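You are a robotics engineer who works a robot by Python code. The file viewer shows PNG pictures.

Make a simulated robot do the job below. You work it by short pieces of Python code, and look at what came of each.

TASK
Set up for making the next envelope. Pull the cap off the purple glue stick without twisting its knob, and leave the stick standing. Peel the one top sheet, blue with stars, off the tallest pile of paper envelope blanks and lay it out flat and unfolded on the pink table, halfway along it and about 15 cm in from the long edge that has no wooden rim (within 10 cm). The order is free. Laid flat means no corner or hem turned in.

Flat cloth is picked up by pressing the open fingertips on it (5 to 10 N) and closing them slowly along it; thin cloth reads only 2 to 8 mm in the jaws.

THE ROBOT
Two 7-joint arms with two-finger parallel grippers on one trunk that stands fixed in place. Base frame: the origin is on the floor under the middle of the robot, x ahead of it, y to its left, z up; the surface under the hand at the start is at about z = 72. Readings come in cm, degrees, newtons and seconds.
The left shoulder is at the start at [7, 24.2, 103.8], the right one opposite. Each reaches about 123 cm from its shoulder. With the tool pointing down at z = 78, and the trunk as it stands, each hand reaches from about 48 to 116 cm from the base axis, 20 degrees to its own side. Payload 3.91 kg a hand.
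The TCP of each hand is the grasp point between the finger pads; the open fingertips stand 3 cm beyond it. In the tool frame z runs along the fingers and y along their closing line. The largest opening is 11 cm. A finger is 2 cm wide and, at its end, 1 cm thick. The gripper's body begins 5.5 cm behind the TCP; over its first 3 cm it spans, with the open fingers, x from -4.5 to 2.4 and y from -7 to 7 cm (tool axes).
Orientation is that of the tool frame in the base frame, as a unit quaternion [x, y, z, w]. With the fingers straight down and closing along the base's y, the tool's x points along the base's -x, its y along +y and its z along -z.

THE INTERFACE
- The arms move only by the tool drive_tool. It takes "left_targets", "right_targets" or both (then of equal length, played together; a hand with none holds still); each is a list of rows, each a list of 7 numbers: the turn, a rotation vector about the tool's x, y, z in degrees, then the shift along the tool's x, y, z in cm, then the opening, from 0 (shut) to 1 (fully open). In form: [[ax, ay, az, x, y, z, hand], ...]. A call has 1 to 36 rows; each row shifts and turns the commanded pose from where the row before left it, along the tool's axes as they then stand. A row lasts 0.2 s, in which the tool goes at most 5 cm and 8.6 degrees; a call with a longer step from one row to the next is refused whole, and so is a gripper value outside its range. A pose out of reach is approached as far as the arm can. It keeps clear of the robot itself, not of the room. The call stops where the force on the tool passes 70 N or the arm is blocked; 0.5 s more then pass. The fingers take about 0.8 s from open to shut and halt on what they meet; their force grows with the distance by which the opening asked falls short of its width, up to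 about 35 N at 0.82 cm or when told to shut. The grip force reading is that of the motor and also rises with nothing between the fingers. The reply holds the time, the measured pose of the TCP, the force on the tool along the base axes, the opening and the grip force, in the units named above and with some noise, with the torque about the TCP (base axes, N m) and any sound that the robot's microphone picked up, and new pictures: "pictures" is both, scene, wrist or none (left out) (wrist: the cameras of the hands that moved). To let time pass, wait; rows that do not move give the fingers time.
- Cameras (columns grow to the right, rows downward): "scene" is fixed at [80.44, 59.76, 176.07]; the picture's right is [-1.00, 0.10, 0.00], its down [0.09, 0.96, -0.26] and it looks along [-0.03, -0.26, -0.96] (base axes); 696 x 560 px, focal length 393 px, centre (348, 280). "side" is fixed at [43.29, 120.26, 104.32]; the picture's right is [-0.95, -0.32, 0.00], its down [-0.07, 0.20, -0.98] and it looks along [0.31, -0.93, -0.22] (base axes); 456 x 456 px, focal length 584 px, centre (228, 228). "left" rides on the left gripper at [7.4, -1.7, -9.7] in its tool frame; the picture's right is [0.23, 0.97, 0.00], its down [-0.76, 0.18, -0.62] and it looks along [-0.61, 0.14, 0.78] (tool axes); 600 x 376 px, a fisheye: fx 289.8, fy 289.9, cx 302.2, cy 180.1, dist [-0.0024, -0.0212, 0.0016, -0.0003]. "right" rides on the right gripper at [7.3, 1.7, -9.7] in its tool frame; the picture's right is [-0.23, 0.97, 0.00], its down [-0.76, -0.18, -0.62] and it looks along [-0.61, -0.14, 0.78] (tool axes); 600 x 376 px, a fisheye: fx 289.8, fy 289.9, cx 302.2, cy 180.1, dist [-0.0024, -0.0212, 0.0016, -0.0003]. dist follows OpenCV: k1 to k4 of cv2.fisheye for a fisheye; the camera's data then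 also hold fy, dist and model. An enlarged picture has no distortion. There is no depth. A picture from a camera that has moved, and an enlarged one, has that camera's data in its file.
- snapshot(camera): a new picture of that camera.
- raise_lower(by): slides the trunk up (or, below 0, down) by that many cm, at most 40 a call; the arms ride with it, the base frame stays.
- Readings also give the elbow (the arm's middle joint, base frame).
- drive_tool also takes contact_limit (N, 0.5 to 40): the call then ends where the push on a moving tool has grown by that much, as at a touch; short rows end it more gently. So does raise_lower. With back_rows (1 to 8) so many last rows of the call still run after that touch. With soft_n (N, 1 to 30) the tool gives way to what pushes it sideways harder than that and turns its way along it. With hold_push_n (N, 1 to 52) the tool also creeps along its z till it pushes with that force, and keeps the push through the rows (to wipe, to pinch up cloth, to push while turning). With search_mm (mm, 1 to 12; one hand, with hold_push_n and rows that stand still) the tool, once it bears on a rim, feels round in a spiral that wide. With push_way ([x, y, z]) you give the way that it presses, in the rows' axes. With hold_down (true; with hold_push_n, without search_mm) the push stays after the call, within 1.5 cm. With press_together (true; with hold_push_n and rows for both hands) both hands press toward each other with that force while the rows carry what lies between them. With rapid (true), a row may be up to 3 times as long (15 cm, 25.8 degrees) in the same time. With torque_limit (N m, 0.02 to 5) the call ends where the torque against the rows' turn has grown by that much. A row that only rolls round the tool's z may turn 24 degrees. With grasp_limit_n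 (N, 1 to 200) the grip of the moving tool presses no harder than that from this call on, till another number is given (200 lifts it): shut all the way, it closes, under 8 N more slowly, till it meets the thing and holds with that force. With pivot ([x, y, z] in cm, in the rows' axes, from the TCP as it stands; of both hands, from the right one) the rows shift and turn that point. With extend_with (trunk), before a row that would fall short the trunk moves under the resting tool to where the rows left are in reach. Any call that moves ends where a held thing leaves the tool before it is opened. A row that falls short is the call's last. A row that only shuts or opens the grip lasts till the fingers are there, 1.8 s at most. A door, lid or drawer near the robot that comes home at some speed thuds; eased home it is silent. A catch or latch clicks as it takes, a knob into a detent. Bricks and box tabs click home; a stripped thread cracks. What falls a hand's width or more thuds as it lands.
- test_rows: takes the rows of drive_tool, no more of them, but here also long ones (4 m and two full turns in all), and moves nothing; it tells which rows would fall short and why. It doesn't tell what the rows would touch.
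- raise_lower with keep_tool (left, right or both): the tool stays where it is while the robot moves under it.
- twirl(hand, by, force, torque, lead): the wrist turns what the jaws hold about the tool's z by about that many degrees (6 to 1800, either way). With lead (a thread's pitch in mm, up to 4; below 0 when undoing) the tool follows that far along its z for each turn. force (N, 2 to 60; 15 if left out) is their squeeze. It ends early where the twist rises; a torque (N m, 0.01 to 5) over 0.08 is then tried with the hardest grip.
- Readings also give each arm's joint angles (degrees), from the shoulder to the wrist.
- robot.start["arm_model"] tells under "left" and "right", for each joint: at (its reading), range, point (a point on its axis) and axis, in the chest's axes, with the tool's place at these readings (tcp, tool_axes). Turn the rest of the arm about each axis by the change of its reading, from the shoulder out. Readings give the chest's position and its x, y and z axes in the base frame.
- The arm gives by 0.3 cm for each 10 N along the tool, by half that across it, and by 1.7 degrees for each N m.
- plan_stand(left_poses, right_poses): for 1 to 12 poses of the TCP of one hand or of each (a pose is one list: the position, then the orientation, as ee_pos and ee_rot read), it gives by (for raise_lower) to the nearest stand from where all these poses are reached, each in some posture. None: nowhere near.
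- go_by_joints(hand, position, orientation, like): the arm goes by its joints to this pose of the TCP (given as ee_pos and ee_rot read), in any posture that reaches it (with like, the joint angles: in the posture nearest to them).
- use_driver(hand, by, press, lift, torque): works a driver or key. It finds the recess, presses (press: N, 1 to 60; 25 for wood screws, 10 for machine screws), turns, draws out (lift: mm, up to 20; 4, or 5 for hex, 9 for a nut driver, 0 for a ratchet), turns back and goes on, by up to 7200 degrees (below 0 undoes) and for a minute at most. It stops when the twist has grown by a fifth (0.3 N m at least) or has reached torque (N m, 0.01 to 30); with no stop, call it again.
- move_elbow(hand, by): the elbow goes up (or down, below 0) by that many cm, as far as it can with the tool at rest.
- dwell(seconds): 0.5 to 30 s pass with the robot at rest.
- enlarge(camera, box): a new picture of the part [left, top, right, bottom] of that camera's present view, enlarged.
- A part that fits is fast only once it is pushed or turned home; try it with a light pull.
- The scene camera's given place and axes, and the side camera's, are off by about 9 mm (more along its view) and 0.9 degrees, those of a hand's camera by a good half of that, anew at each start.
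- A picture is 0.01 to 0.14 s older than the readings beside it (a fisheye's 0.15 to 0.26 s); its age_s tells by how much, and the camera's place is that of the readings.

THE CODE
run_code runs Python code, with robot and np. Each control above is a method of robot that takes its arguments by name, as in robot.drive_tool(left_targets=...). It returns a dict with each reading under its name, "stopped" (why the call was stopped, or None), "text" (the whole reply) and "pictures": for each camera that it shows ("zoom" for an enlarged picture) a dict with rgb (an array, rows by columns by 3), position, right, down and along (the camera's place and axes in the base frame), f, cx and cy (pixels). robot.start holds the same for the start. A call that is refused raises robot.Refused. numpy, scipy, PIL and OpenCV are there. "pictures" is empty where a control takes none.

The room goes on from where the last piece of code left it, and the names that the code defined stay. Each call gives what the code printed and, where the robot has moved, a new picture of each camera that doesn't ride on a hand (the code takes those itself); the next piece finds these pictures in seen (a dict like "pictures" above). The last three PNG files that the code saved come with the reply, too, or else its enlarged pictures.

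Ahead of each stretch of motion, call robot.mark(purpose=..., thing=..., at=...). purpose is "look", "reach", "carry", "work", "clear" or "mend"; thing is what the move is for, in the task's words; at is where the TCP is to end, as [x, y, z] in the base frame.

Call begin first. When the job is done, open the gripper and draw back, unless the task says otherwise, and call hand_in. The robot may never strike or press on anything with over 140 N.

Request:
begin()

```text
The code runs in /workdir/runs/start0.
time: 0.0
left_ee_pos: [63.44, 61.72, 105.86]
left_ee_rot: [-0.002, 1.0, 0.0, 0.0]
left_ft_force: [0.4, 0.2, -0.4]
left_wrist_torque: [0.02, -0.02, 0.0]
left_width: 11.0
left_grip_force: 0.1
left_joint angles: [80.7, 79.4, -54.8, 103.8, 94.4, -115.4, 24.8]
left_elbow: [19.93, 76.69, 103.94]
right_ee_pos: [82.01, -2.55, 102.58]
right_ee_rot: [0.0, 1.0, -0.001, -0.001]
right_ft_force: [-0.1, 0.9, 0.7]
right_wrist_torque: [0.01, -0.02, -0.01]
right_width: 11.01
right_grip_force: 0.1
right_joint angles: [85.0, 22.8, -62.2, 89.7, 84.3, -115.4, 64.3]
right_elbow: [57.96, -42.4, 101.32]
trunk travel left (down, up): [-48.3, 45.7]
chest position: [0.87, 0.26, 103.68]
chest axes: [[1.0, 0.0004, -0.0091], [-0.0004, 1.0, -0.0037], [0.0091, 0.0037, 1.0]]
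at 0 s; pictures: scene, side
```

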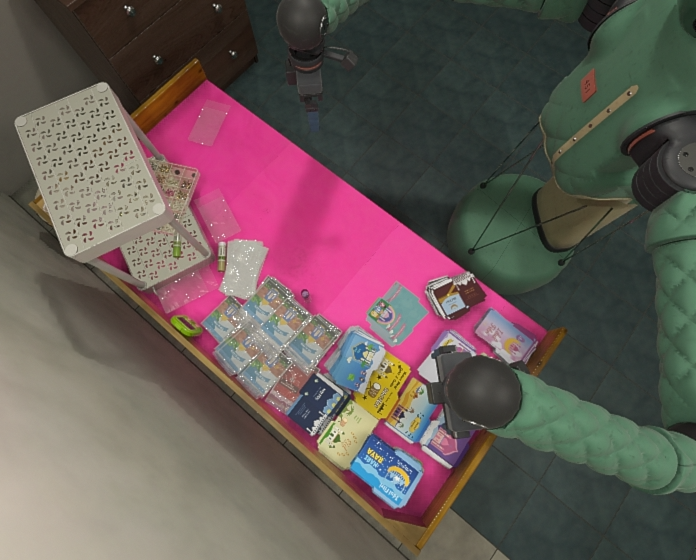

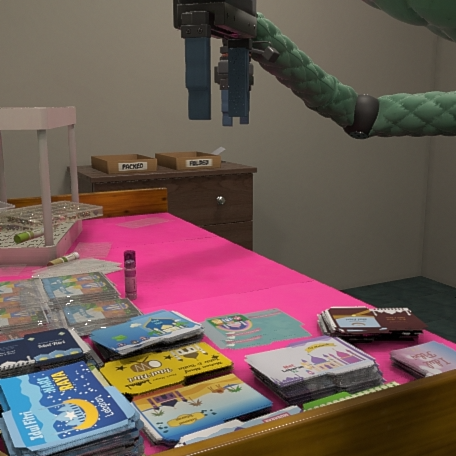

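```python
from PIL import Image
import cv2, json
print(robot.start.keys())
for k,p in robot.start['pictures'].items():
    print(k,{a:(b if a!='rgb' else b.shape) for a,b in p.items()})
print(robot.start['arm_model'])
def sv(p,name):
    Image.fromarray(np.asarray(p['rgb']).astype(np.uint8)).save(name)
def enl(cam,box,name):
    r=robot.enlarge(camera=cam,box=box)
    p=r['pictures']['zoom']; sv(p,name); return p
Z1=enl('scene',[280,260,560,540],'z1.png')
Z2=enl('side',[0,230,228,456],'z2.png')
Z3=enl('side',[200,230,456,456],'z3.png')
print({a:(b if a!='rgb' else b.shape) for a,b in Z1.items()})
```

```text
dict_keys(['stopped', 'text', 'time', 'left_ee_pos', 'left_ee_rot', 'left_ft_force', 'left_wrist_torque', 'left_width', 'left_grip_force', 'left_joint angles', 'left_elbow', 'right_ee_pos', 'right_ee_rot', 'right_ft_force', 'right_wrist_torque', 'right_width', 'right_grip_force', 'right_joint angles', 'right_elbow', 'trunk travel left (down, up)', 'chest position', 'chest axes', 'pictures', 'arm_model'])
scene {'position': array([ 80.44,  59.76, 176.07]), 'right': array([-0.9953,  0.0967,  0.    ]), 'down': array([ 0.0933,  0.9602, -0.2633]), 'along': array([-0.0255, -0.2621, -0.9647]), 'f': 392.9, 'cx': 348.0, 'cy': 280.0, 'age_s': 0.103, 'rgb': (560, 696, 3)}
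right {'position': array([ 74.77,  -0.87, 112.38]), 'right': array([ 0.228 ,  0.9736, -0.0018]), 'down': array([ 0.7627, -0.1774,  0.6219]), 'along': array([ 0.6052, -0.1431, -0.7831]), 'f': 289.8, 'cx': 302.2, 'cy': 180.1, 'fy': 289.9, 'dist': array([-0.0024, -0.0212,  0.0016, -0.0003]), 'model': 'fisheye', 'age_s': 0.208, 'rgb': (376, 600, 3)}
left {'position': array([ 56.14,  60.02, 115.51]), 'right': array([-2.279e-01,  9.737e-01, -5.000e-04]), 'down': array([0.7624, 0.1788, 0.6219]), 'along': array([ 0.6056,  0.1413, -0.7831]), 'f': 289.8, 'cx': 302.2, 'cy': 180.1, 'fy': 289.9, 'dist': array([-0.0024, -0.0212,  0.0016, -0.0003]), 'model': 'fisheye', 'age_s': 0.17, 'rgb': (376, 600, 3)}
side {'position': array([ 43.29, 120.26, 104.32]), 'right': array([-0.9484, -0.3172,  0.    ]), 'down': array([-0.0682,  0.204 , -0.9766]), 'along': array([ 0.3097, -0.9262, -0.2151]), 'f': 583.5, 'cx': 228.0, 'cy': 228.0, 'age_s': 0.094, 'rgb': (456, 456, 3)}
{'left': {'at': [80.7, 79.42, -54.8, 103.8, 94.44, -115.35, 24.83], 'range': [[-66.0, 170.0], [-23.0, 147.0], [-147.0, 147.0], [2.0, 144.0], [-164.0, 164.0], [-115.0, 115.0], [-172.0, 172.0]], 'point': [[6.05, 15.2, 0.19], [6.05, 23.87, 0.22], [9.0, 39.82, -0.18], [19.14, 76.47, 0.56], [33.56, 73.78, 7.88], [61.17, 60.82, 22.8], [61.26, 60.86, 17.3]], 'axis': [[0.0, -1.0, -0.0037], [0.1527, -0.0037, 0.9883], [-0.1814, -0.9831, 0.0244], [0.4352, -0.1025, -0.8945], [-0.8132, 0.3817, -0.4394], [-0.4191, -0.9079, -0.0132], [-0.0169, -0.0068, 0.9998]], 'slides': [False, False, False, False, False, False, False], 'tcp': [61.49, 60.95, 3.8], 'tool_axes': [[-0.9999, -0.0008, -0.0169], [-0.0009, 1.0, 0.0068], [0.0169, 0.0068, -0.9998]]}, 'right': {'at': [84.99, 22.79, -62.19, 89.66, 84.29, -115.42, 64.31], 'range': [[-66.0, 170.0], [-23.0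, 147.0], [-147.0, 147.0], [2.0, 144.0], [-164.0, 164.0], [-115.0, 115.0], [-172.0, 172.0]], 'point': [[6.06, -15.97, 0.07], [6.06, -24.63, 0.04], [20.97, -30.91, -1.15], [57.16, -42.55, -2.3], [66.7, -31.04, 4.46], [79.72, -3.49, 19.42], [79.81, -3.46, 13.92]], 'axis': [[0.0, -1.0, -0.0037], [-0.0783, 0.0037, -0.9969], [0.9191, -0.3871, -0.0736], [-0.1109, -0.4334, 0.8944], [0.3836, 0.8115, 0.4408], [0.9012, -0.4332, 0.0132], [0.0175, 0.0059, -0.9998]], 'slides': [False, False, False, False, False, False, False], 'tcp': [80.05, -3.38, 0.42], 'tool_axes': [[-0.9998, -0.0004, -0.0175], [-0.0005, 1.0, 0.0059], [0.0175, 0.0059, -0.9998]]}}
{'position': array([ 80.44,  59.76, 176.07]), 'right': array([-0.9953,  0.0967,  0.    ]), 'down': array([ 0.0933,  0.9602, -0.2633]), 'along': array([-0.0255, -0.2621, -0.9647]), 'f': 785.7, 'cx': 204.0, 'cy': 40.0, 'age_s': 0.103, 'rgb': (560, 696, 3)}
at 0 s; pictures: z1.png, z2.png, z3.png
```

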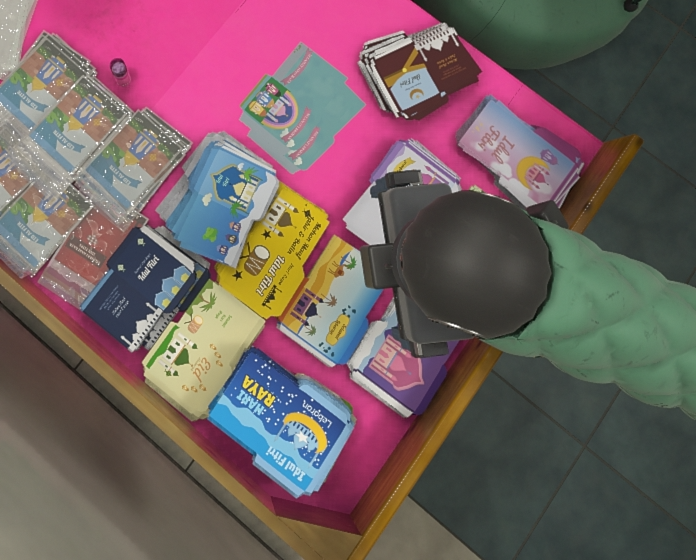

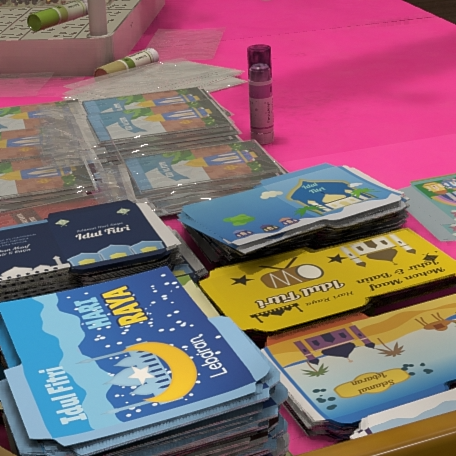

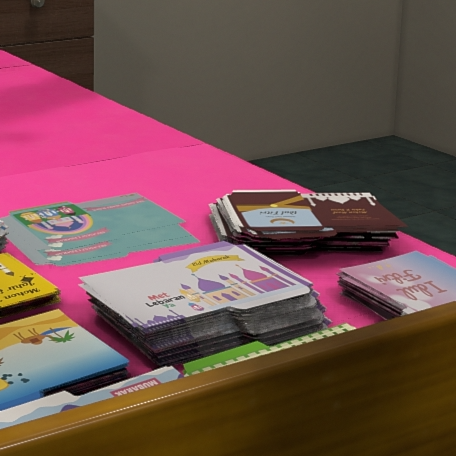

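```python
S=robot.start['pictures']
Z4=enl('side',[100,240,160,310],'z4.png')
Z5=enl('scene',[275,270,335,320],'z5.png')
L0=robot.snapshot(camera='left')['pictures']['left']; R0=robot.snapshot(camera='right')['pictures']['right']
Image.fromarray(np.vstack([L0['rgb'],R0['rgb']])).resize((1200,1504),Image.LANCZOS).save('h.png')
```

```text
at 0 s; pictures: z4.png, z5.png, h.png
```

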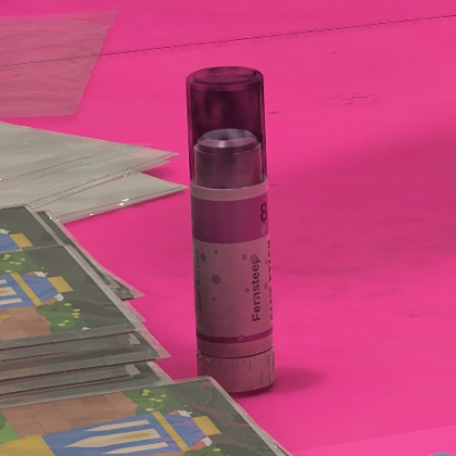

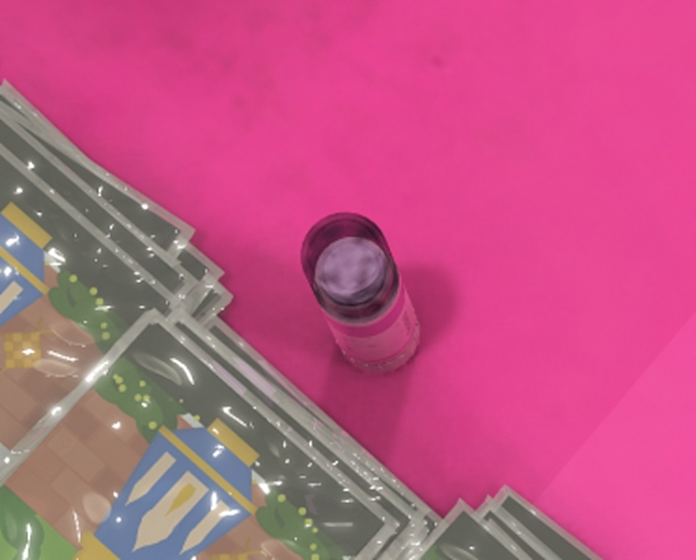

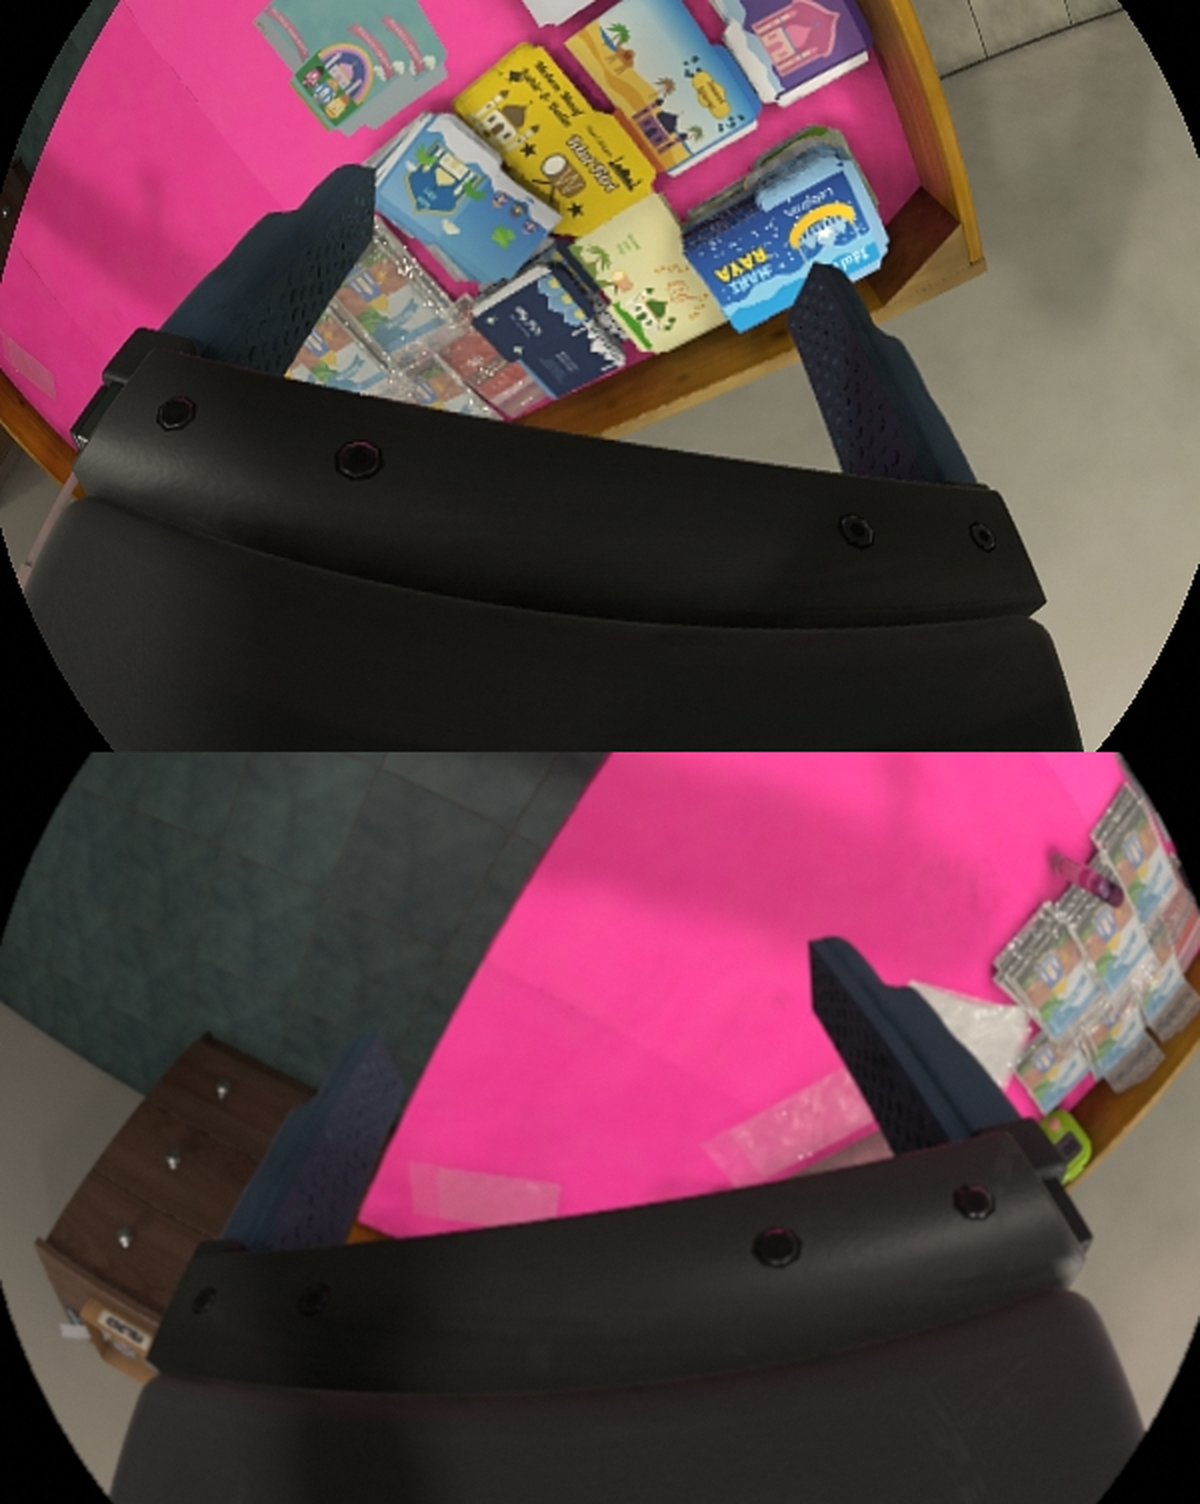

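```python
Z6=enl('side',[0,340,160,456],'z6.png')
Z7=enl('scene',[335,425,445,515],'z7.png')
Z8=enl('left',[250,180,450,376],'z8.png')
```

```text
at 0 s; pictures: z6.png, z7.png, z8.png
```

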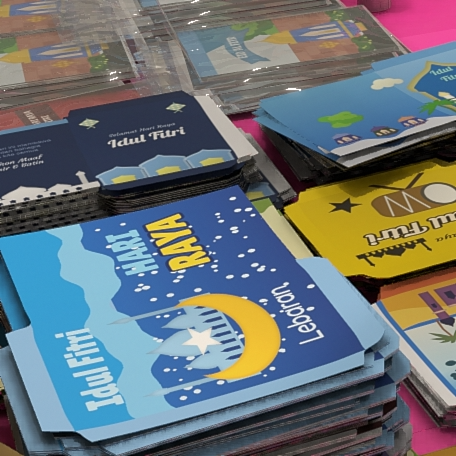

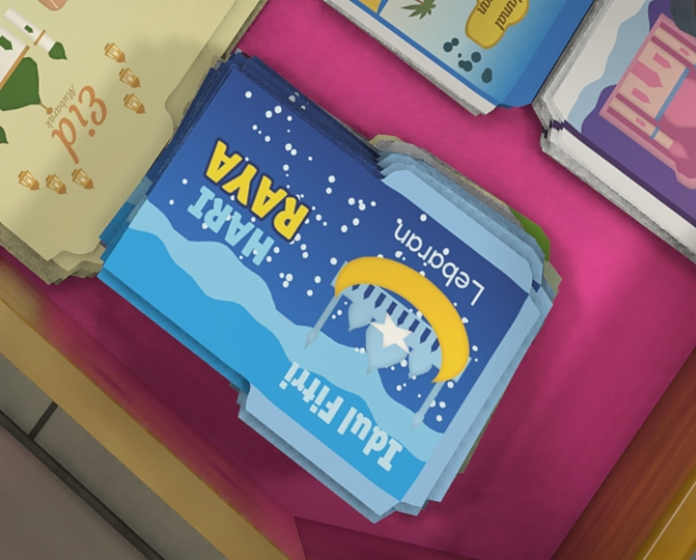

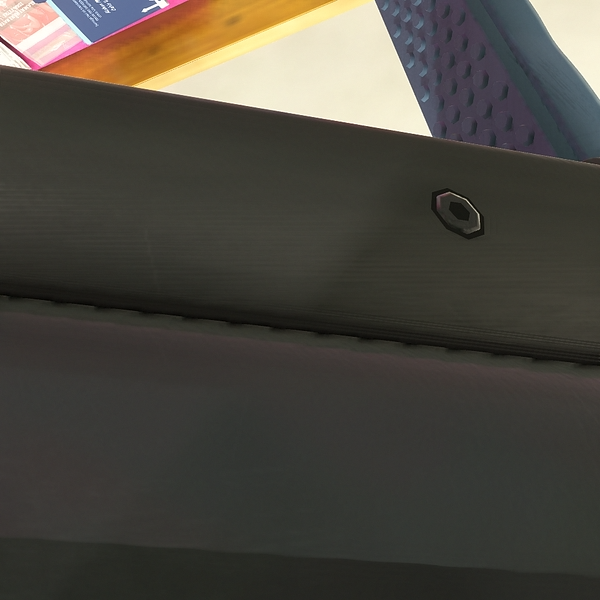

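```python
from scipy.spatial.transform import Rotation as Rot
from scipy.optimize import least_squares
def ray(p,u,v):
    if p.get('model')=='fisheye':
        K=np.array([[p['f'],0,p['cx']],[0,p['fy'],p['cy']],[0,0,1.]])
        x,y=cv2.fisheye.undistortPoints(np.array([[[u,v]]],float),K,np.array(p['dist'],float))[0,0]
    else:
        x=(u-p['cx'])/p['f']; y=(v-p['cy'])/p.get('fy',p['f'])
    d=np.array(p['along'])+x*np.array(p['right'])+y*np.array(p['down'])
    return np.array(p['position'],float),d/np.linalg.norm(d)
def onz(p,u,v,z):
    o,d=ray(p,u,v); return o+d*(z-o[2])/d[2]
def proj(p,X):
    q=np.array(X,float)-p['position']; c=np.array([q@p['right'],q@p['down'],q@p['along']])
    if p.get('model')=='fisheye':
        K=np.array([[p['f'],0,p['cx']],[0,p['fy'],p['cy']],[0,0,1.]])
        return cv2.fisheye.projectPoints(c.reshape(1,1,3),np.zeros(3),np.zeros(3),K,np.array(p['dist'],float))[0][0,0]
    return np.array([p['cx']+p['f']*c[0]/c[2],p['cy']+p.get('fy',p['f'])*c[1]/c[2]])
def tri(*obs):
    A=np.zeros((3,3));b=np.zeros(3);rs=[ray(*o) for o in obs]
    for o,d in rs:
        M=np.eye(3)-np.outer(d,d);A+=M;b+=M@o
    X=np.linalg.solve(A,b)
    return X.round(2),[round(float(np.linalg.norm(np.cross(X-o,d))),2) for o,d in rs]
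Z8=enl('left',[330,50,460,180],'z8.png')
Z9=enl('right',[500,30,590,100],'z9.png')
print({a:(b if a!='rgb' else b.shape) for a,b in Z8.items()})
for n,uv in dict(c1=(208,82),c2=(547,334),c3=(424,527),c4=(45,205),glue=(307.6,300.5)).items(): print(n,onz(S['scene'],*uv,72).round(1))
print('glue top',tri((Z4,225,75),(Z5,346,255)))
print('glue base',tri((Z4,236,385),(Z5,380,340)))
```

```text
{'position': array([ 56.14,  60.02, 115.51]), 'right': array([-2.279e-01,  9.737e-01, -5.000e-04]), 'down': array([0.7624, 0.1788, 0.6219]), 'along': array([ 0.6056,  0.1413, -0.7831]), 'f': 1057.2, 'cx': -101.8, 'cy': 589.1, 'age_s': 0.17, 'rgb': (600, 600, 3)}
c1 [115.7 -37.9  72. ]
c2 [26.7 51.3 72. ]
c3 [65.8 92.9 72. ]
c4 [162.9   0.6  72. ]
glue [89.1 36.2 72. ]
glue top (array([89.02, 35.75, 79.43]), [0.06, 0.06])
glue base (array([89.04, 35.85, 71.07]), [0.12, 0.12])
at 0 s; pictures: z8.png, z9.png
```

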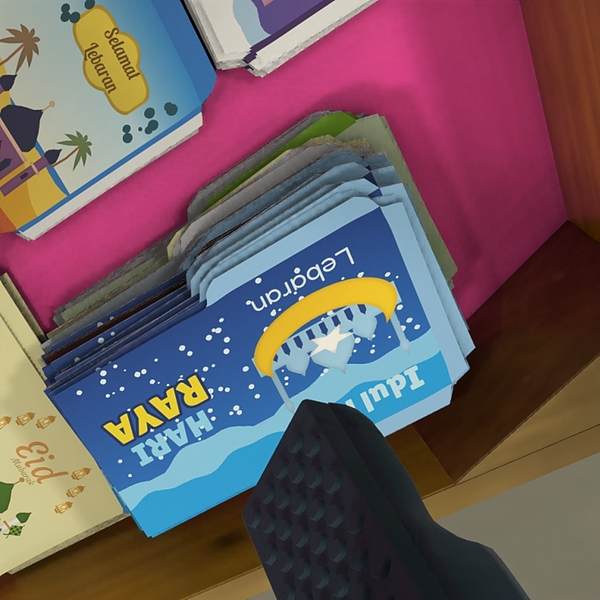

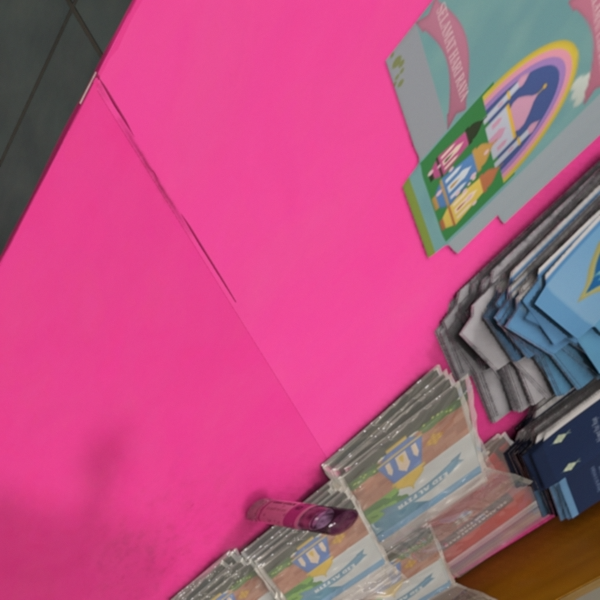

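```python
print('star',tri((Z6,200,341),(Z7,391,335),(Z8,331,343)), tri((Z6,200,341),(Z7,391,335)), tri((Z6,200,341),(Z8,331,343)), tri((Z7,391,335),(Z8,331,343)))
print('cornerA',tri((Z6,237,186),(Z7,231,64),(Z8,50,395)))
print('cornerB',tri((Z7,104,278),(Z8,146,537)))
print('cornerC',tri((Z6,364,350),(Z7,529,295),(Z8,381,206)))
print('glue top',tri((Z4,225,75),(Z5,346,255),(Z9,345,521)),tri((Z4,225,75),(Z9,345,521)),tri((Z5,346,255),(Z9,345,521)))
print('glue base',tri((Z4,236,385),(Z5,380,340),(Z9,256,509)))
# hand fingertips projected in fixed cameras
for h in ['left','right']:
    P=np.array(robot.start[h+'_ee_pos']);R=Rot.from_quat(robot.start[h+'_ee_rot'])
    for s in (-1,1):
        X=P+R.apply([0,s*6,3]); print(h,s,X.round(1),proj(S['scene'],X).round(1),proj(S['side'],X).round(1))
Z10=enl('side',[170,40,280,140],'z10.png')
Z11=enl('scene',[275,50,365,140],'z11.png')
Z12=enl('scene',[170,200,370,360],'z12.png')
```

```text
star (array([70.77, 80.89, 77.09]), [0.37, 0.48, 0.73]) (array([71.13, 80.88, 77.38]), [0.15, 0.15]) (array([70.46, 80.83, 77.26]), [0.51, 0.51]) (array([70.91, 81.67, 74.85]), [0.2, 0.2])
cornerA (array([75.62, 70.97, 76.96]), [0.47, 0.47, 0.82])
cornerB (array([81.69, 78.24, 74.98]), [0.26, 0.26])
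cornerC (array([65.51, 80.01, 77.3 ]), [0.42, 0.5, 0.83])
glue top (array([88.71, 36.08, 79.68]), [0.14, 0.4, 0.39]) (array([88.49, 36.45, 79.61]), [0.08, 0.08]) (array([88.66, 36.  , 79.92]), [0.38, 0.38])
glue base (array([88.8 , 36.05, 71.2 ]), [0.03, 0.34, 0.33])
left -1 [ 63.5  55.7 102.9] [437.9 355.3] [239.8 112.6]
left 1 [ 63.4  67.7 102.9] [448.9 424.3] [202.4 115.3]
right -1 [82.  -8.6 99.6] [313.   85.7] [246.3 120.8]
right 1 [82.   3.4 99.6] [316.9 130. ] [229.6 122.9]
at 0 s; pictures: z10.png, z11.png, z12.png
```

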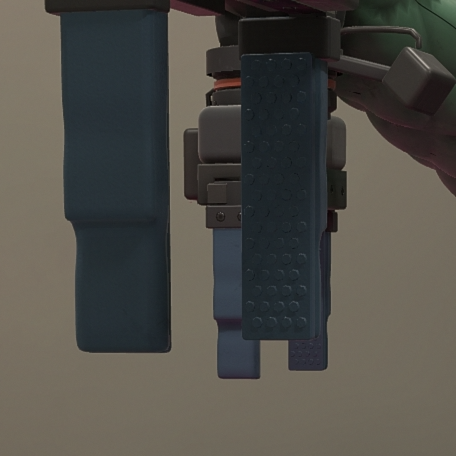

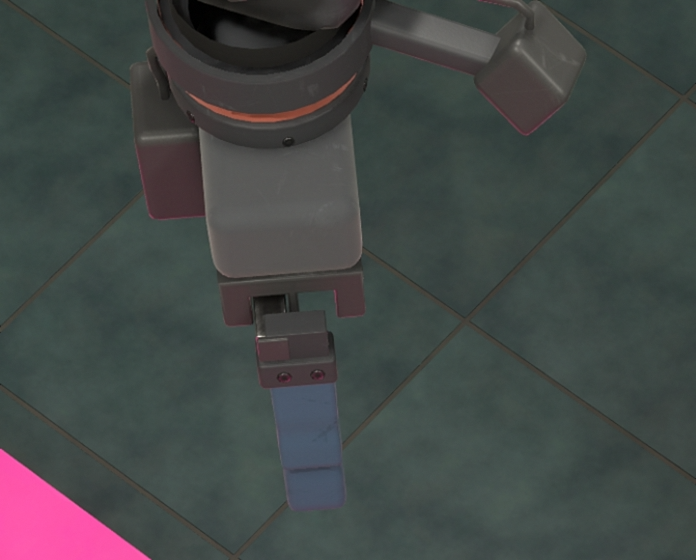

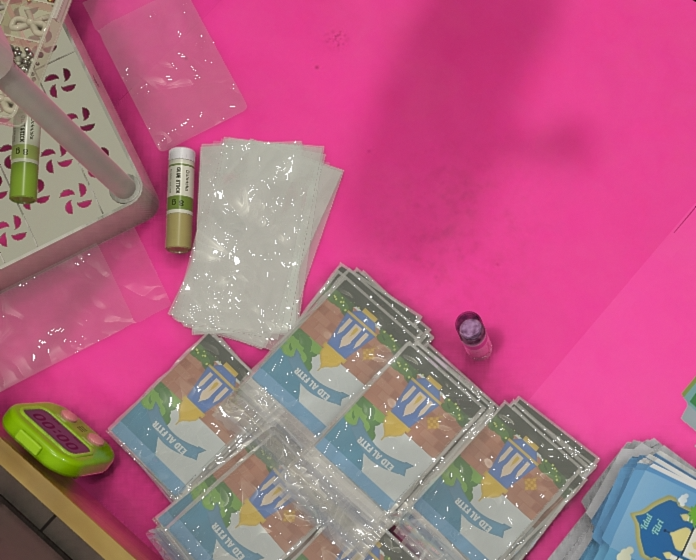

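```python
def E(cam,box):
    p=robot.enlarge(camera=cam,box=[int(b) for b in box])['pictures']['zoom'];p['cam']=cam;return p
for p,c in [(Z1,'scene'),(Z2,'side'),(Z3,'side'),(Z4,'side'),(Z5,'scene'),(Z6,'side'),(Z7,'scene'),(Z8,'left'),(Z9,'right'),(Z10,'side'),(Z11,'scene'),(Z12,'scene'),(L0,'left'),(R0,'right')]: p['cam']=c
for c in S: S[c]['cam']=c
def ortho(p,x0,x1,y0,y1,z,s=25):
    # image: columns = -x, rows = +y (like scene)
    xs=x1-np.arange(int((x1-x0)*s))/s; ys=y0+np.arange(int((y1-y0)*s))/s
    X,Y=np.meshgrid(xs,ys); Q=np.stack([X,Y,np.full_like(X,z)],-1)-p['position']
    w=Q@p['along']; u=p['cx']+p['f']*(Q@p['right'])/w; v=p['cy']+p['f']*(Q@p['down'])/w
    return cv2.remap(p['rgb'],u.astype(np.float32),v.astype(np.float32),cv2.INTER_CUBIC),u,v
sift=cv2.SIFT_create(contrastThreshold=0.02)
def match(p,q,reg,z,thr=3):
    a,ua,va=ortho(p,*reg,z);b,ub,vb=ortho(q,*reg,z)
    ka,da=sift.detectAndCompute(cv2.cvtColor(a,cv2.COLOR_RGB2GRAY),None);kb,db=sift.detectAndCompute(cv2.cvtColor(b,cv2.COLOR_RGB2GRAY),None)
    ms=[m for m,n in cv2.BFMatcher().knnMatch(da,db,k=2) if m.distance<0.8*n.distance]
    A=np.array([ka[m.queryIdx].pt for m in ms]);B=np.array([kb[m.trainIdx].pt for m in ms])
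    ok=np.linalg.norm(A-B,axis=1)<150;A=A[ok];B=B[ok]
    if len(A)<5: return []
    H,inl=cv2.estimateAffine2D(A,B,ransacReprojThreshold=thr)
    inl=inl.ravel()>0;A=A[inl];B=B[inl]
    from scipy.ndimage import map_coordinates as mc
    f=lambda M,P:mc(M,[P[:,1],P[:,0]],order=1)
    return [[(p,a_,b_),(q,c_,d_)] for a_,b_,c_,d_ in zip(f(ua,A),f(va,A),f(ub,B),f(vb,B))]
def boxfor(p,reg,z):
    P=np.array([proj(p,[x,y,z]) for x in reg[:2] for y in reg[2:]]);H,W=p['rgb'].shape[:2]
    return [max(0,P[:,0].min()),max(0,P[:,1].min()),min(W,P[:,0].max()),min(H,P[:,1].max())]
regs={'blue':((63,83,69,89),77.2,['scene','side','left']),'teal':((57,76,34,53),71.5,['scene','side','left','right']),
'lblue':((69,86,45,63),75,['scene','side','left','right']),'navy':((80,97,56,73),74.5,['scene','side','left']),'yellow':((63,80,54,72),73.5,['scene','side','left']),'pack':((86,108,31,54),73.2,['scene','side','right'])}
tracks=[];PIC={}
for n,(reg,z,cams) in regs.items():
    ps={c:E(c,boxfor(S[c],reg,z)) for c in cams};PIC[n]=ps
    for i,c in enumerate(cams):
        for d in cams[i+1:]:
            try: m=match(ps[c],ps[d],reg,z)
            except Exception as e: m=[]
            print(n,c,d,len(m), np.median([tri(*t)[0][2] for t in m]) if m else None)
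            if len(m)>=8: tracks.append((n,m))
F1=E('left',[150,60,210,130]);F2=E('left',[380,115,450,185]);F3=E('right',[150,125,220,195]);F4=E('right',[385,80,455,150])
Image.fromarray(np.vstack([np.hstack([F1['rgb'],F2['rgb']]),np.hstack([F3['rgb'],F4['rgb']])])).save('f.png')
for h,Fs in [('left',(F1,F2)),('right',(F3,F4))]:
    P=np.array(robot.start[h+'_ee_pos']);R=Rot.from_quat(robot.start[h+'_ee_rot'])
    for s,F in zip((-1,1),Fs):
        print(h,s,[proj(F,P+R.apply([x,s*5.5,3])).round(0) for x in (1,-1)])
```

```text
blue scene side 297 77.42
blue scene left 347 74.69
blue side left 218 77.24
Traceback (most recent call last):
  File "code6", line 32, in <module>
    ps={c:E(c,boxfor(S[c],reg,z)) for c in cams};PIC[n]=ps
          ~^^^^^^^^^^^^^^^^^^^^^^
  File "code6", line 3, in E
    p=robot.enlarge(camera=cam,box=[int(b) for b in box])['pictures']['zoom'];p['cam']=cam;return p
      ~~~~~~~~~~~~~^^^^^^^^^^^^^^^^^^^^^^^^^^^^^^^^^^^^^^
Refused: the box must be [left, top, right, bottom]
at 0 s; pictures: 020_zoom.png, 021_zoom.png, 022_zoom.png
```

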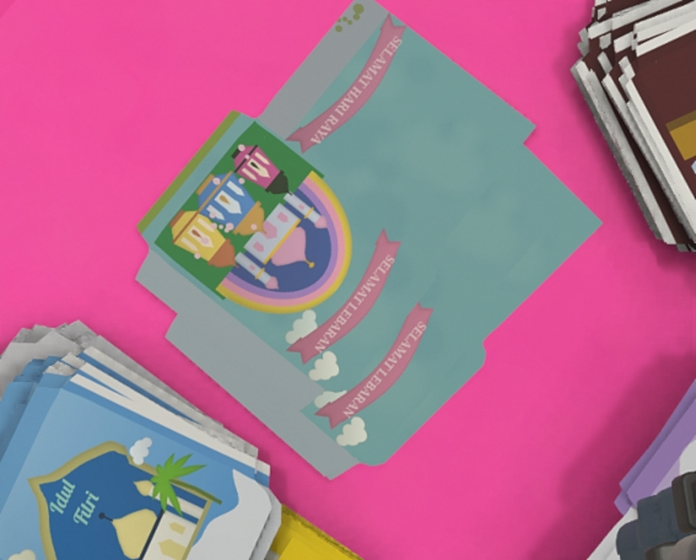

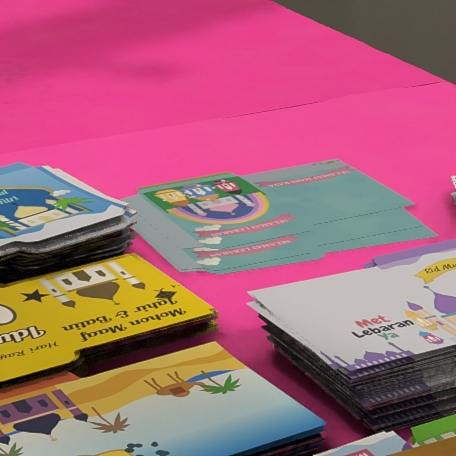

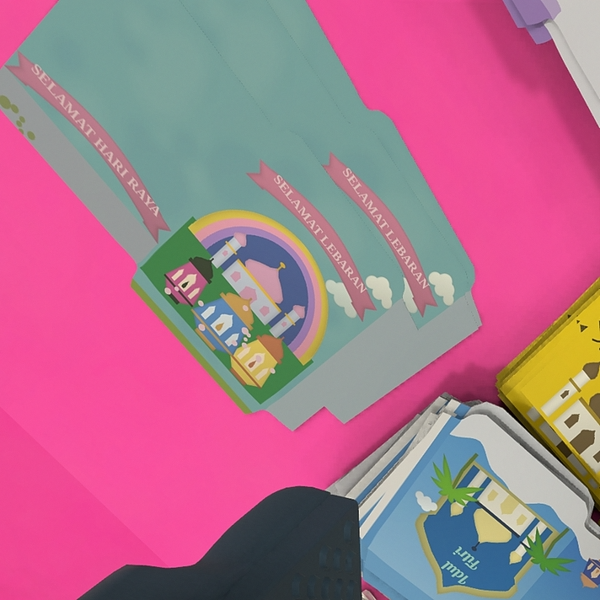

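```python
tracks=[];PIC={}
for n,(reg,z,cams) in regs.items():
    ps={}
    for c in cams:
        try: ps[c]=E(c,boxfor(S[c],reg,z))
        except Exception: ps[c]=Z9
    PIC[n]=ps
    for i,c in enumerate(cams):
        for d in cams[i+1:]:
            try: m=match(ps[c],ps[d],reg,z)
            except Exception as e: m=[]
            print(n,c,d,len(m), np.median([tri(*t)[0][2] for t in m]) if m else None)
            if len(m)>=8: tracks.append((n,m))
F1=E('left',[150,60,220,130]);F2=E('left',[380,115,450,185]);F3=E('right',[150,125,220,195]);F4=E('right',[385,80,455,150])
Image.fromarray(np.vstack([np.hstack([F1['rgb'],F2['rgb']]),np.hstack([F3['rgb'],F4['rgb']])])).save('f.png')
for h,Fs in [('left',(F1,F2)),('right',(F3,F4))]:
    P=np.array(robot.start[h+'_ee_pos']);R=Rot.from_quat(robot.start[h+'_ee_rot'])
    for s,F in zip((-1,1),Fs):
        print(h,s,[proj(F,P+R.apply([x,s*5.5,3])).round(0) for x in (1,-1)])
```

```text
blue scene side 270 77.42
blue scene left 399 74.71
blue side left 221 77.23
teal scene side 121 71.33
teal scene left 183 68.9
teal scene right 107 71.77
teal side left 110 71.12
teal side right 102 71.53
teal left right 99 71.88
lblue scene side 51 74.04
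lblue scene left 133 71.15
lblue scene right 4 71.405
lblue side left 45 73.7
lblue side right 4 75.775
lblue left right 6 75.955
navy scene side 106 73.4
navy scene left 161 70.94
navy side left 84 72.96
yellow scene side 188 72.64
yellow scene left 302 68.6
yellow side left 111 72.38
pack scene side 17 73.12
pack scene right 8 73.74000000000001
pack side right 5 74.6
left -1 [array([428., 398.]), array([431., 633.])]
left 1 [array([209., 289.]), array([ 94., 502.])]
right -1 [array([433., 196.]), array([548., 407.])]
right 1 [array([177., 227.]), array([175., 472.])]
at 0 s; pictures: f.png
```

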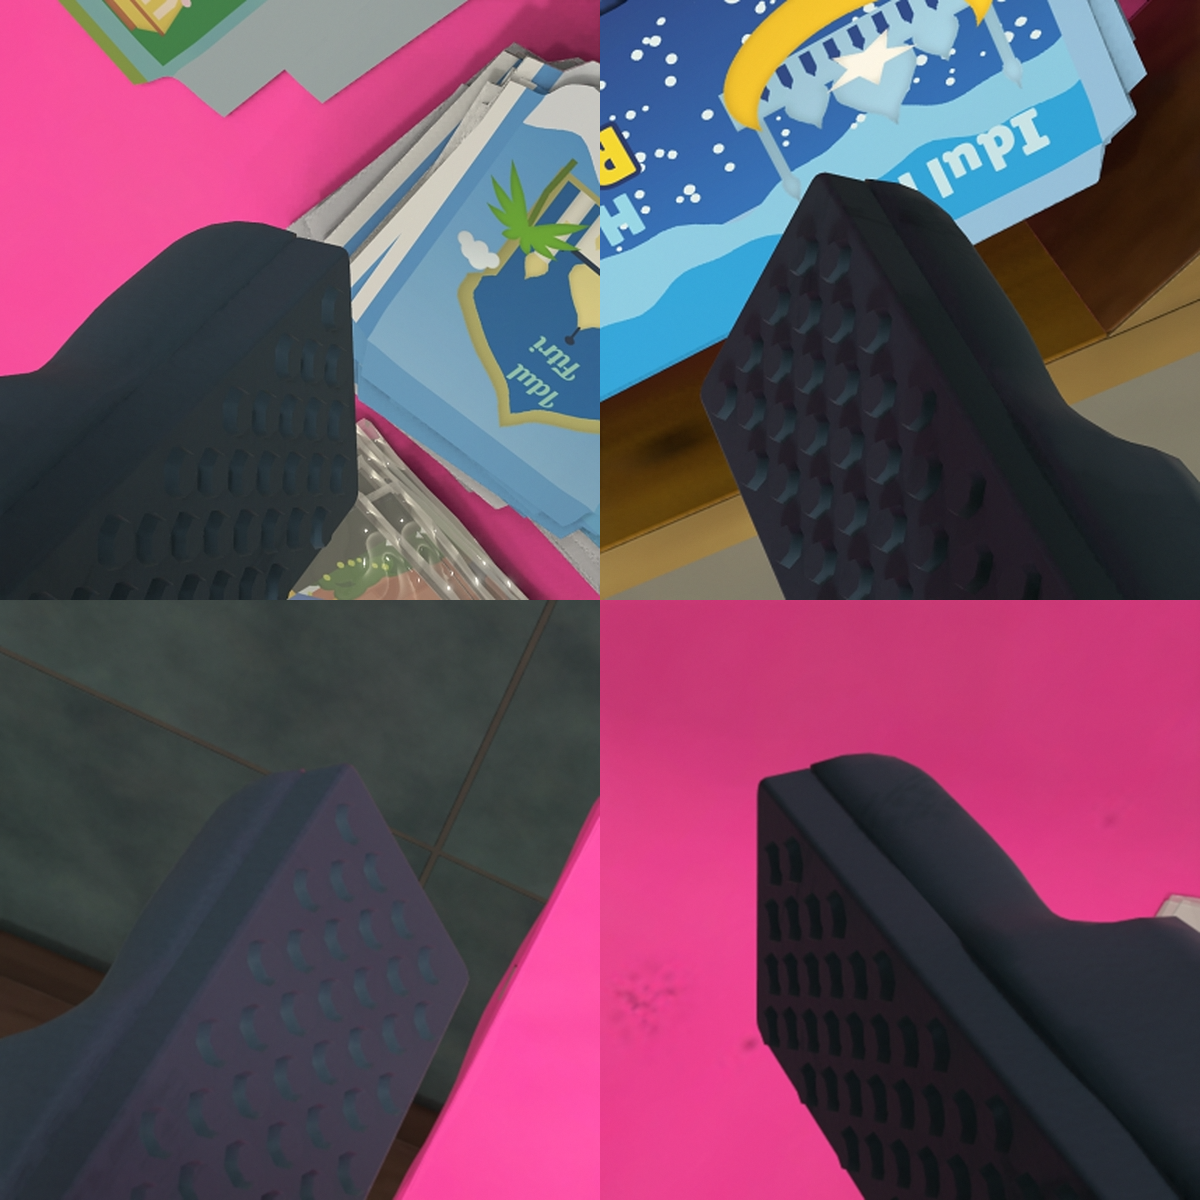

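```python
CAMS=['scene','side','left','right']
def pose(r,h): return np.array(r[h+'_ee_pos'],float),Rot.from_quat(r[h+'_ee_rot'])
PL0=pose(robot.start,'left');PR0=pose(robot.start,'right')
# known obs: (pic,u,v,pose,sx,sy,halfgap,extra_y,sigma_cm)
known=[(F1,349,247,PL0,1,-1,5.5,0,.04),(F1,358,502,PL0,-1,-1,5.5,0,.04),(F2,220,169,PL0,1,1,5.5,0,.04),(F2,100,398,PL0,-1,1,5.5,0,.04),
(F3,350,161,PR0,1,-1,5.5,0,.04),(F3,471,381,PR0,-1,-1,5.5,0,.04),(F4,158,178,PR0,1,1,5.5,0,.04),(F4,157,432,PR0,-1,1,5.5,0,.04),
(Z10,242,339,PL0,-1,-1,5.5,0,.08),(Z10,315,340,PL0,1,-1,5.5,0,.08),(Z10,171,351,PL0,1,1,5.5,0,.08),
(Z10,239,378,PR0,0,1,5.5,.5,.1),(Z10,308,370,PR0,0,-1,5.5,.5,.1),(Z11,317,510,PR0,0,1,5.5,.9,.15)]
corr={c:np.zeros(6) for c in CAMS}
def fix(p,cr=None):
    c=(corr if cr is None else cr)[p['cam']]
    B=np.stack([p['right'],p['down'],p['along']],1)
    B2=B@Rot.from_rotvec(np.radians(c[:3])).as_matrix()
    q=dict(p);q['position']=p['position']+B@c[3:];q['right'],q['down'],q['along']=B2.T;return q
def rays(p,UV):
    d=p['along']+np.outer((UV[:,0]-p['cx'])/p['f'],p['right'])+np.outer((UV[:,1]-p['cy'])/p['f'],p['down'])
    return d/np.linalg.norm(d,axis=1)[:,None]
def pair(m,cr):
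    p=fix(m[0][0][0],cr);q=fix(m[0][1][0],cr)
    A=np.array([t[0][1:] for t in m]);B=np.array([t[1][1:] for t in m])
    a=rays(p,A);b=rays(q,B);w=q['position']-p['position'];n=np.cross(a,b);s=np.linalg.norm(n,axis=1)
    gap=n@w/s;t=np.einsum('ij,ij->i',np.cross(w,b),n)/s**2
    return gap,p['position']+a*t[:,None],p,q,a,b
manual=[[(Z4,225,75),(Z5,346,255),(Z9,345,521)]]
def bundle():
    global corr,fing,planes
    names=sorted({n for n,m in tracks})
    def res(x):
        cr={c:x[6*i:6*i+6] for i,c in enumerate(CAMS)};L,W,G=x[24:27];r=[]
        for c in CAMS:
            k=1 if c in('scene','side') else .6
            r+=list(cr[c]/(k*np.array([.55,.55,.55,.55,.55,.9])))
        r+=[L/.2,W/.05,G/.05]
        for p,u,v,(P,R),sx,sy,hg,ey,sg in known:
            X=P+R.apply([sx*(1+W),sy*(hg+ey+G),3+L]);q=fix(p,cr)
            r+=list((proj(q,X)-[u,v])/q['f']*((X-q['position'])@q['along'])/sg)
        for i,n in enumerate(names):
            pl=x[27+3*i:30+3*i];reg,z,_=regs[n];c0=np.array([np.mean(reg[:2]),np.mean(reg[2:]),z+pl[0]]);N=np.array([pl[1],pl[2],1])
            sg=.004 if n=='teal' else .03
            r+=[pl[1]/sg,pl[2]/sg]
            for nn,m in tracks:
                if nn!=n: continue
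                gap,X,p,q,a,b=pair(m[::max(1,len(m)//25)],cr)
                Xa=p['position']+a*(((c0-p['position'])@N)/(a@N))[:,None];Xb=q['position']+b*(((c0-q['position'])@N)/(b@N))[:,None]
                r+=list(((Xa-Xb)[:,:2]).ravel()/(.15 if n!='pack' else .4))
        for t in manual:
            o=[(fix(p,cr),u,v) for p,u,v in t];rs=[ray(*k) for k in o]
            Ms=[np.eye(3)-np.outer(d,d) for _,d in rs];X=np.linalg.solve(sum(Ms),sum(M@k[0] for M,k in zip(Ms,rs)))
            for M,k in zip(Ms,rs): r+=list(M@(X-k[0])/.07)
        return np.array(r)
    s=least_squares(res,np.zeros(27+3*len(names)),loss='soft_l1')
    corr={c:s.x[6*i:6*i+6] for i,c in enumerate(CAMS)};fing=s.x[24:27]
    planes={n:(regs[n][1]+s.x[27+3*i],*s.x[28+3*i:30+3*i]) for i,n in enumerate(names)}
    np.set_printoptions(precision=2,suppress=True)
    print(corr,fing,{n:np.round(v,3).tolist() for n,v in planes.items()},s.cost,len(s.fun));print(s.fun[27:27+2*len(known)])
bundle()
def T(*obs): return tri(*[(fix(p),u,v) for p,u,v in obs])
print('top',T((Z4,225,75),(Z5,346,255),(Z9,345,521)),'base',T((Z4,236,385),(Z5,380,340),(Z9,256,509)))
print('star',T((Z6,200,341),(Z7,391,335),(Z8,331,343)))
```

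```text
{'scene': array([0.07, 0.24, 0.  , 0.08, 0.01, 0.4 ]), 'side': array([ 0.25,  0.12,  0.12,  0.1 , -0.15,  0.18]), 'left': array([-0.6 , -0.09, -0.41,  0.27,  0.67,  0.63]), 'right': array([ 0.18,  0.19, -0.11,  0.32,  0.23,  0.44])} [ 0.03 -0.01  0.08] {'blue': [77.88, 0.007, 0.005], 'lblue': [74.693, -0.004, 0.001], 'navy': [74.082, 0.011, -0.012], 'pack': [74.028, -0.015, 0.009], 'teal': [72.006, 0.0, -0.0], 'yellow': [73.218, 0.001, 0.001]} 31.44689116248813 1156
[-0.06 -0.14  0.1   0.2   0.19 -0.3  -0.17 -0.62 -0.04 -0.1   0.2  -0.31
  0.03  0.23 -0.02  0.29 -0.6  -0.23 -1.71 -0.42 -0.03 -0.2  -0.17  0.25
  0.42 -0.31 -0.13 -0.25]
top (array([88.44, 35.89, 80.16]), [0.02, 0.02, 0.03]) base (array([88.51, 35.89, 71.77]), [0.06, 0.08, 0.07])
star (array([70.85, 80.62, 77.86]), [0.05, 0.01, 0.05])
at 0 s; pictures: none, as the robot has not moved
```

```python
G=np.array([88.46,35.89])
z4=fix(Z4);dc=(z4['position'][:2]-G);D=np.linalg.norm(dc);dc/=D
def hz(p,u,v,r):
    o,d=ray(p,u,v);dd=np.linalg.norm(o[:2]-G)-r;return o[2]+d[2]*dd/np.linalg.norm(d[:2])
for n,u,v in [('cap top',225,85),('cap bottom',229,189),('ring',230,200),('knob top',236,358),('bottom',237,395)]: print(n,round(hz(z4,u,v,1),2))
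print('dia',78/z4['f']*((np.r_[G,78]-z4['position'])@z4['along']))
sc=fix(S['scene'])
for n,uv in dict(c1=(208,82),c2=(547,334),c3=(424,527)).items(): print(n,onz(sc,*uv,71.9).round(1))
z7=fix(Z7)
for uv in [(231,64),(104,278),(250,385),(245,416),(378,513),(420,505),(541,305),(529,266),(408,170),(382,180)]: print(uv,onz(z7,*uv,77.88))
def gridmap(p,reg,z,s,name,step=5):
    a,_,_=ortho(fix(p),*reg,z,s);a=a.copy()
    for x in range(int(np.ceil(reg[0]/step))*step,int(reg[1])+1,step):
        c=int((reg[1]-x)*s);cv2.line(a,(c,0),(c,a.shape[0]),(255,255,255),1);cv2.putText(a,str(x),(c+2,12),0,.4,(0,255,0),1)
    for y in range(int(np.ceil(reg[2]/step))*step,int(reg[3])+1,step):
        c=int((y-reg[2])*s);cv2.line(a,(0,c),(a.shape[1],c),(255,255,255),1);cv2.putText(a,str(y),(2,c-2),0,.4,(0,255,0),1)
    Image.fromarray(a).save(name)
gridmap(E('scene',[160,120,440,400]),(55,125,-10,65),72,13,'m.png')
gridmap(S['scene'],(10,170,-50,110),72,6,'m2.png',10)
sv(E('side',[0,200,200,350]),'s.png')
```

```text
cap top 80.15
cap bottom 77.42
ring 77.13
knob top 72.91
bottom 71.91
dia 2.0018658766740076
c1 [115.  -37.8  71.9]
c2 [26.2 51.2 71.9]
c3 [65.3 92.7 71.9]
(231, 64) [75.62 70.85 77.88]
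(104, 278) [81.08 77.68 77.88]
(250, 385) [76.17 81.74 77.88]
(245, 416) [76.47 82.73 77.88]
(378, 513) [72.09 86.32 77.88]
(420, 505) [70.56 86.21 77.88]
(541, 305) [65.27 80.16 77.88]
(529, 266) [65.52 78.82 77.88]
(408, 170) [69.51 75.15 77.88]
(382, 180) [70.51 75.39 77.88]
at 0 s; pictures: m.png, m2.png, s.png
```

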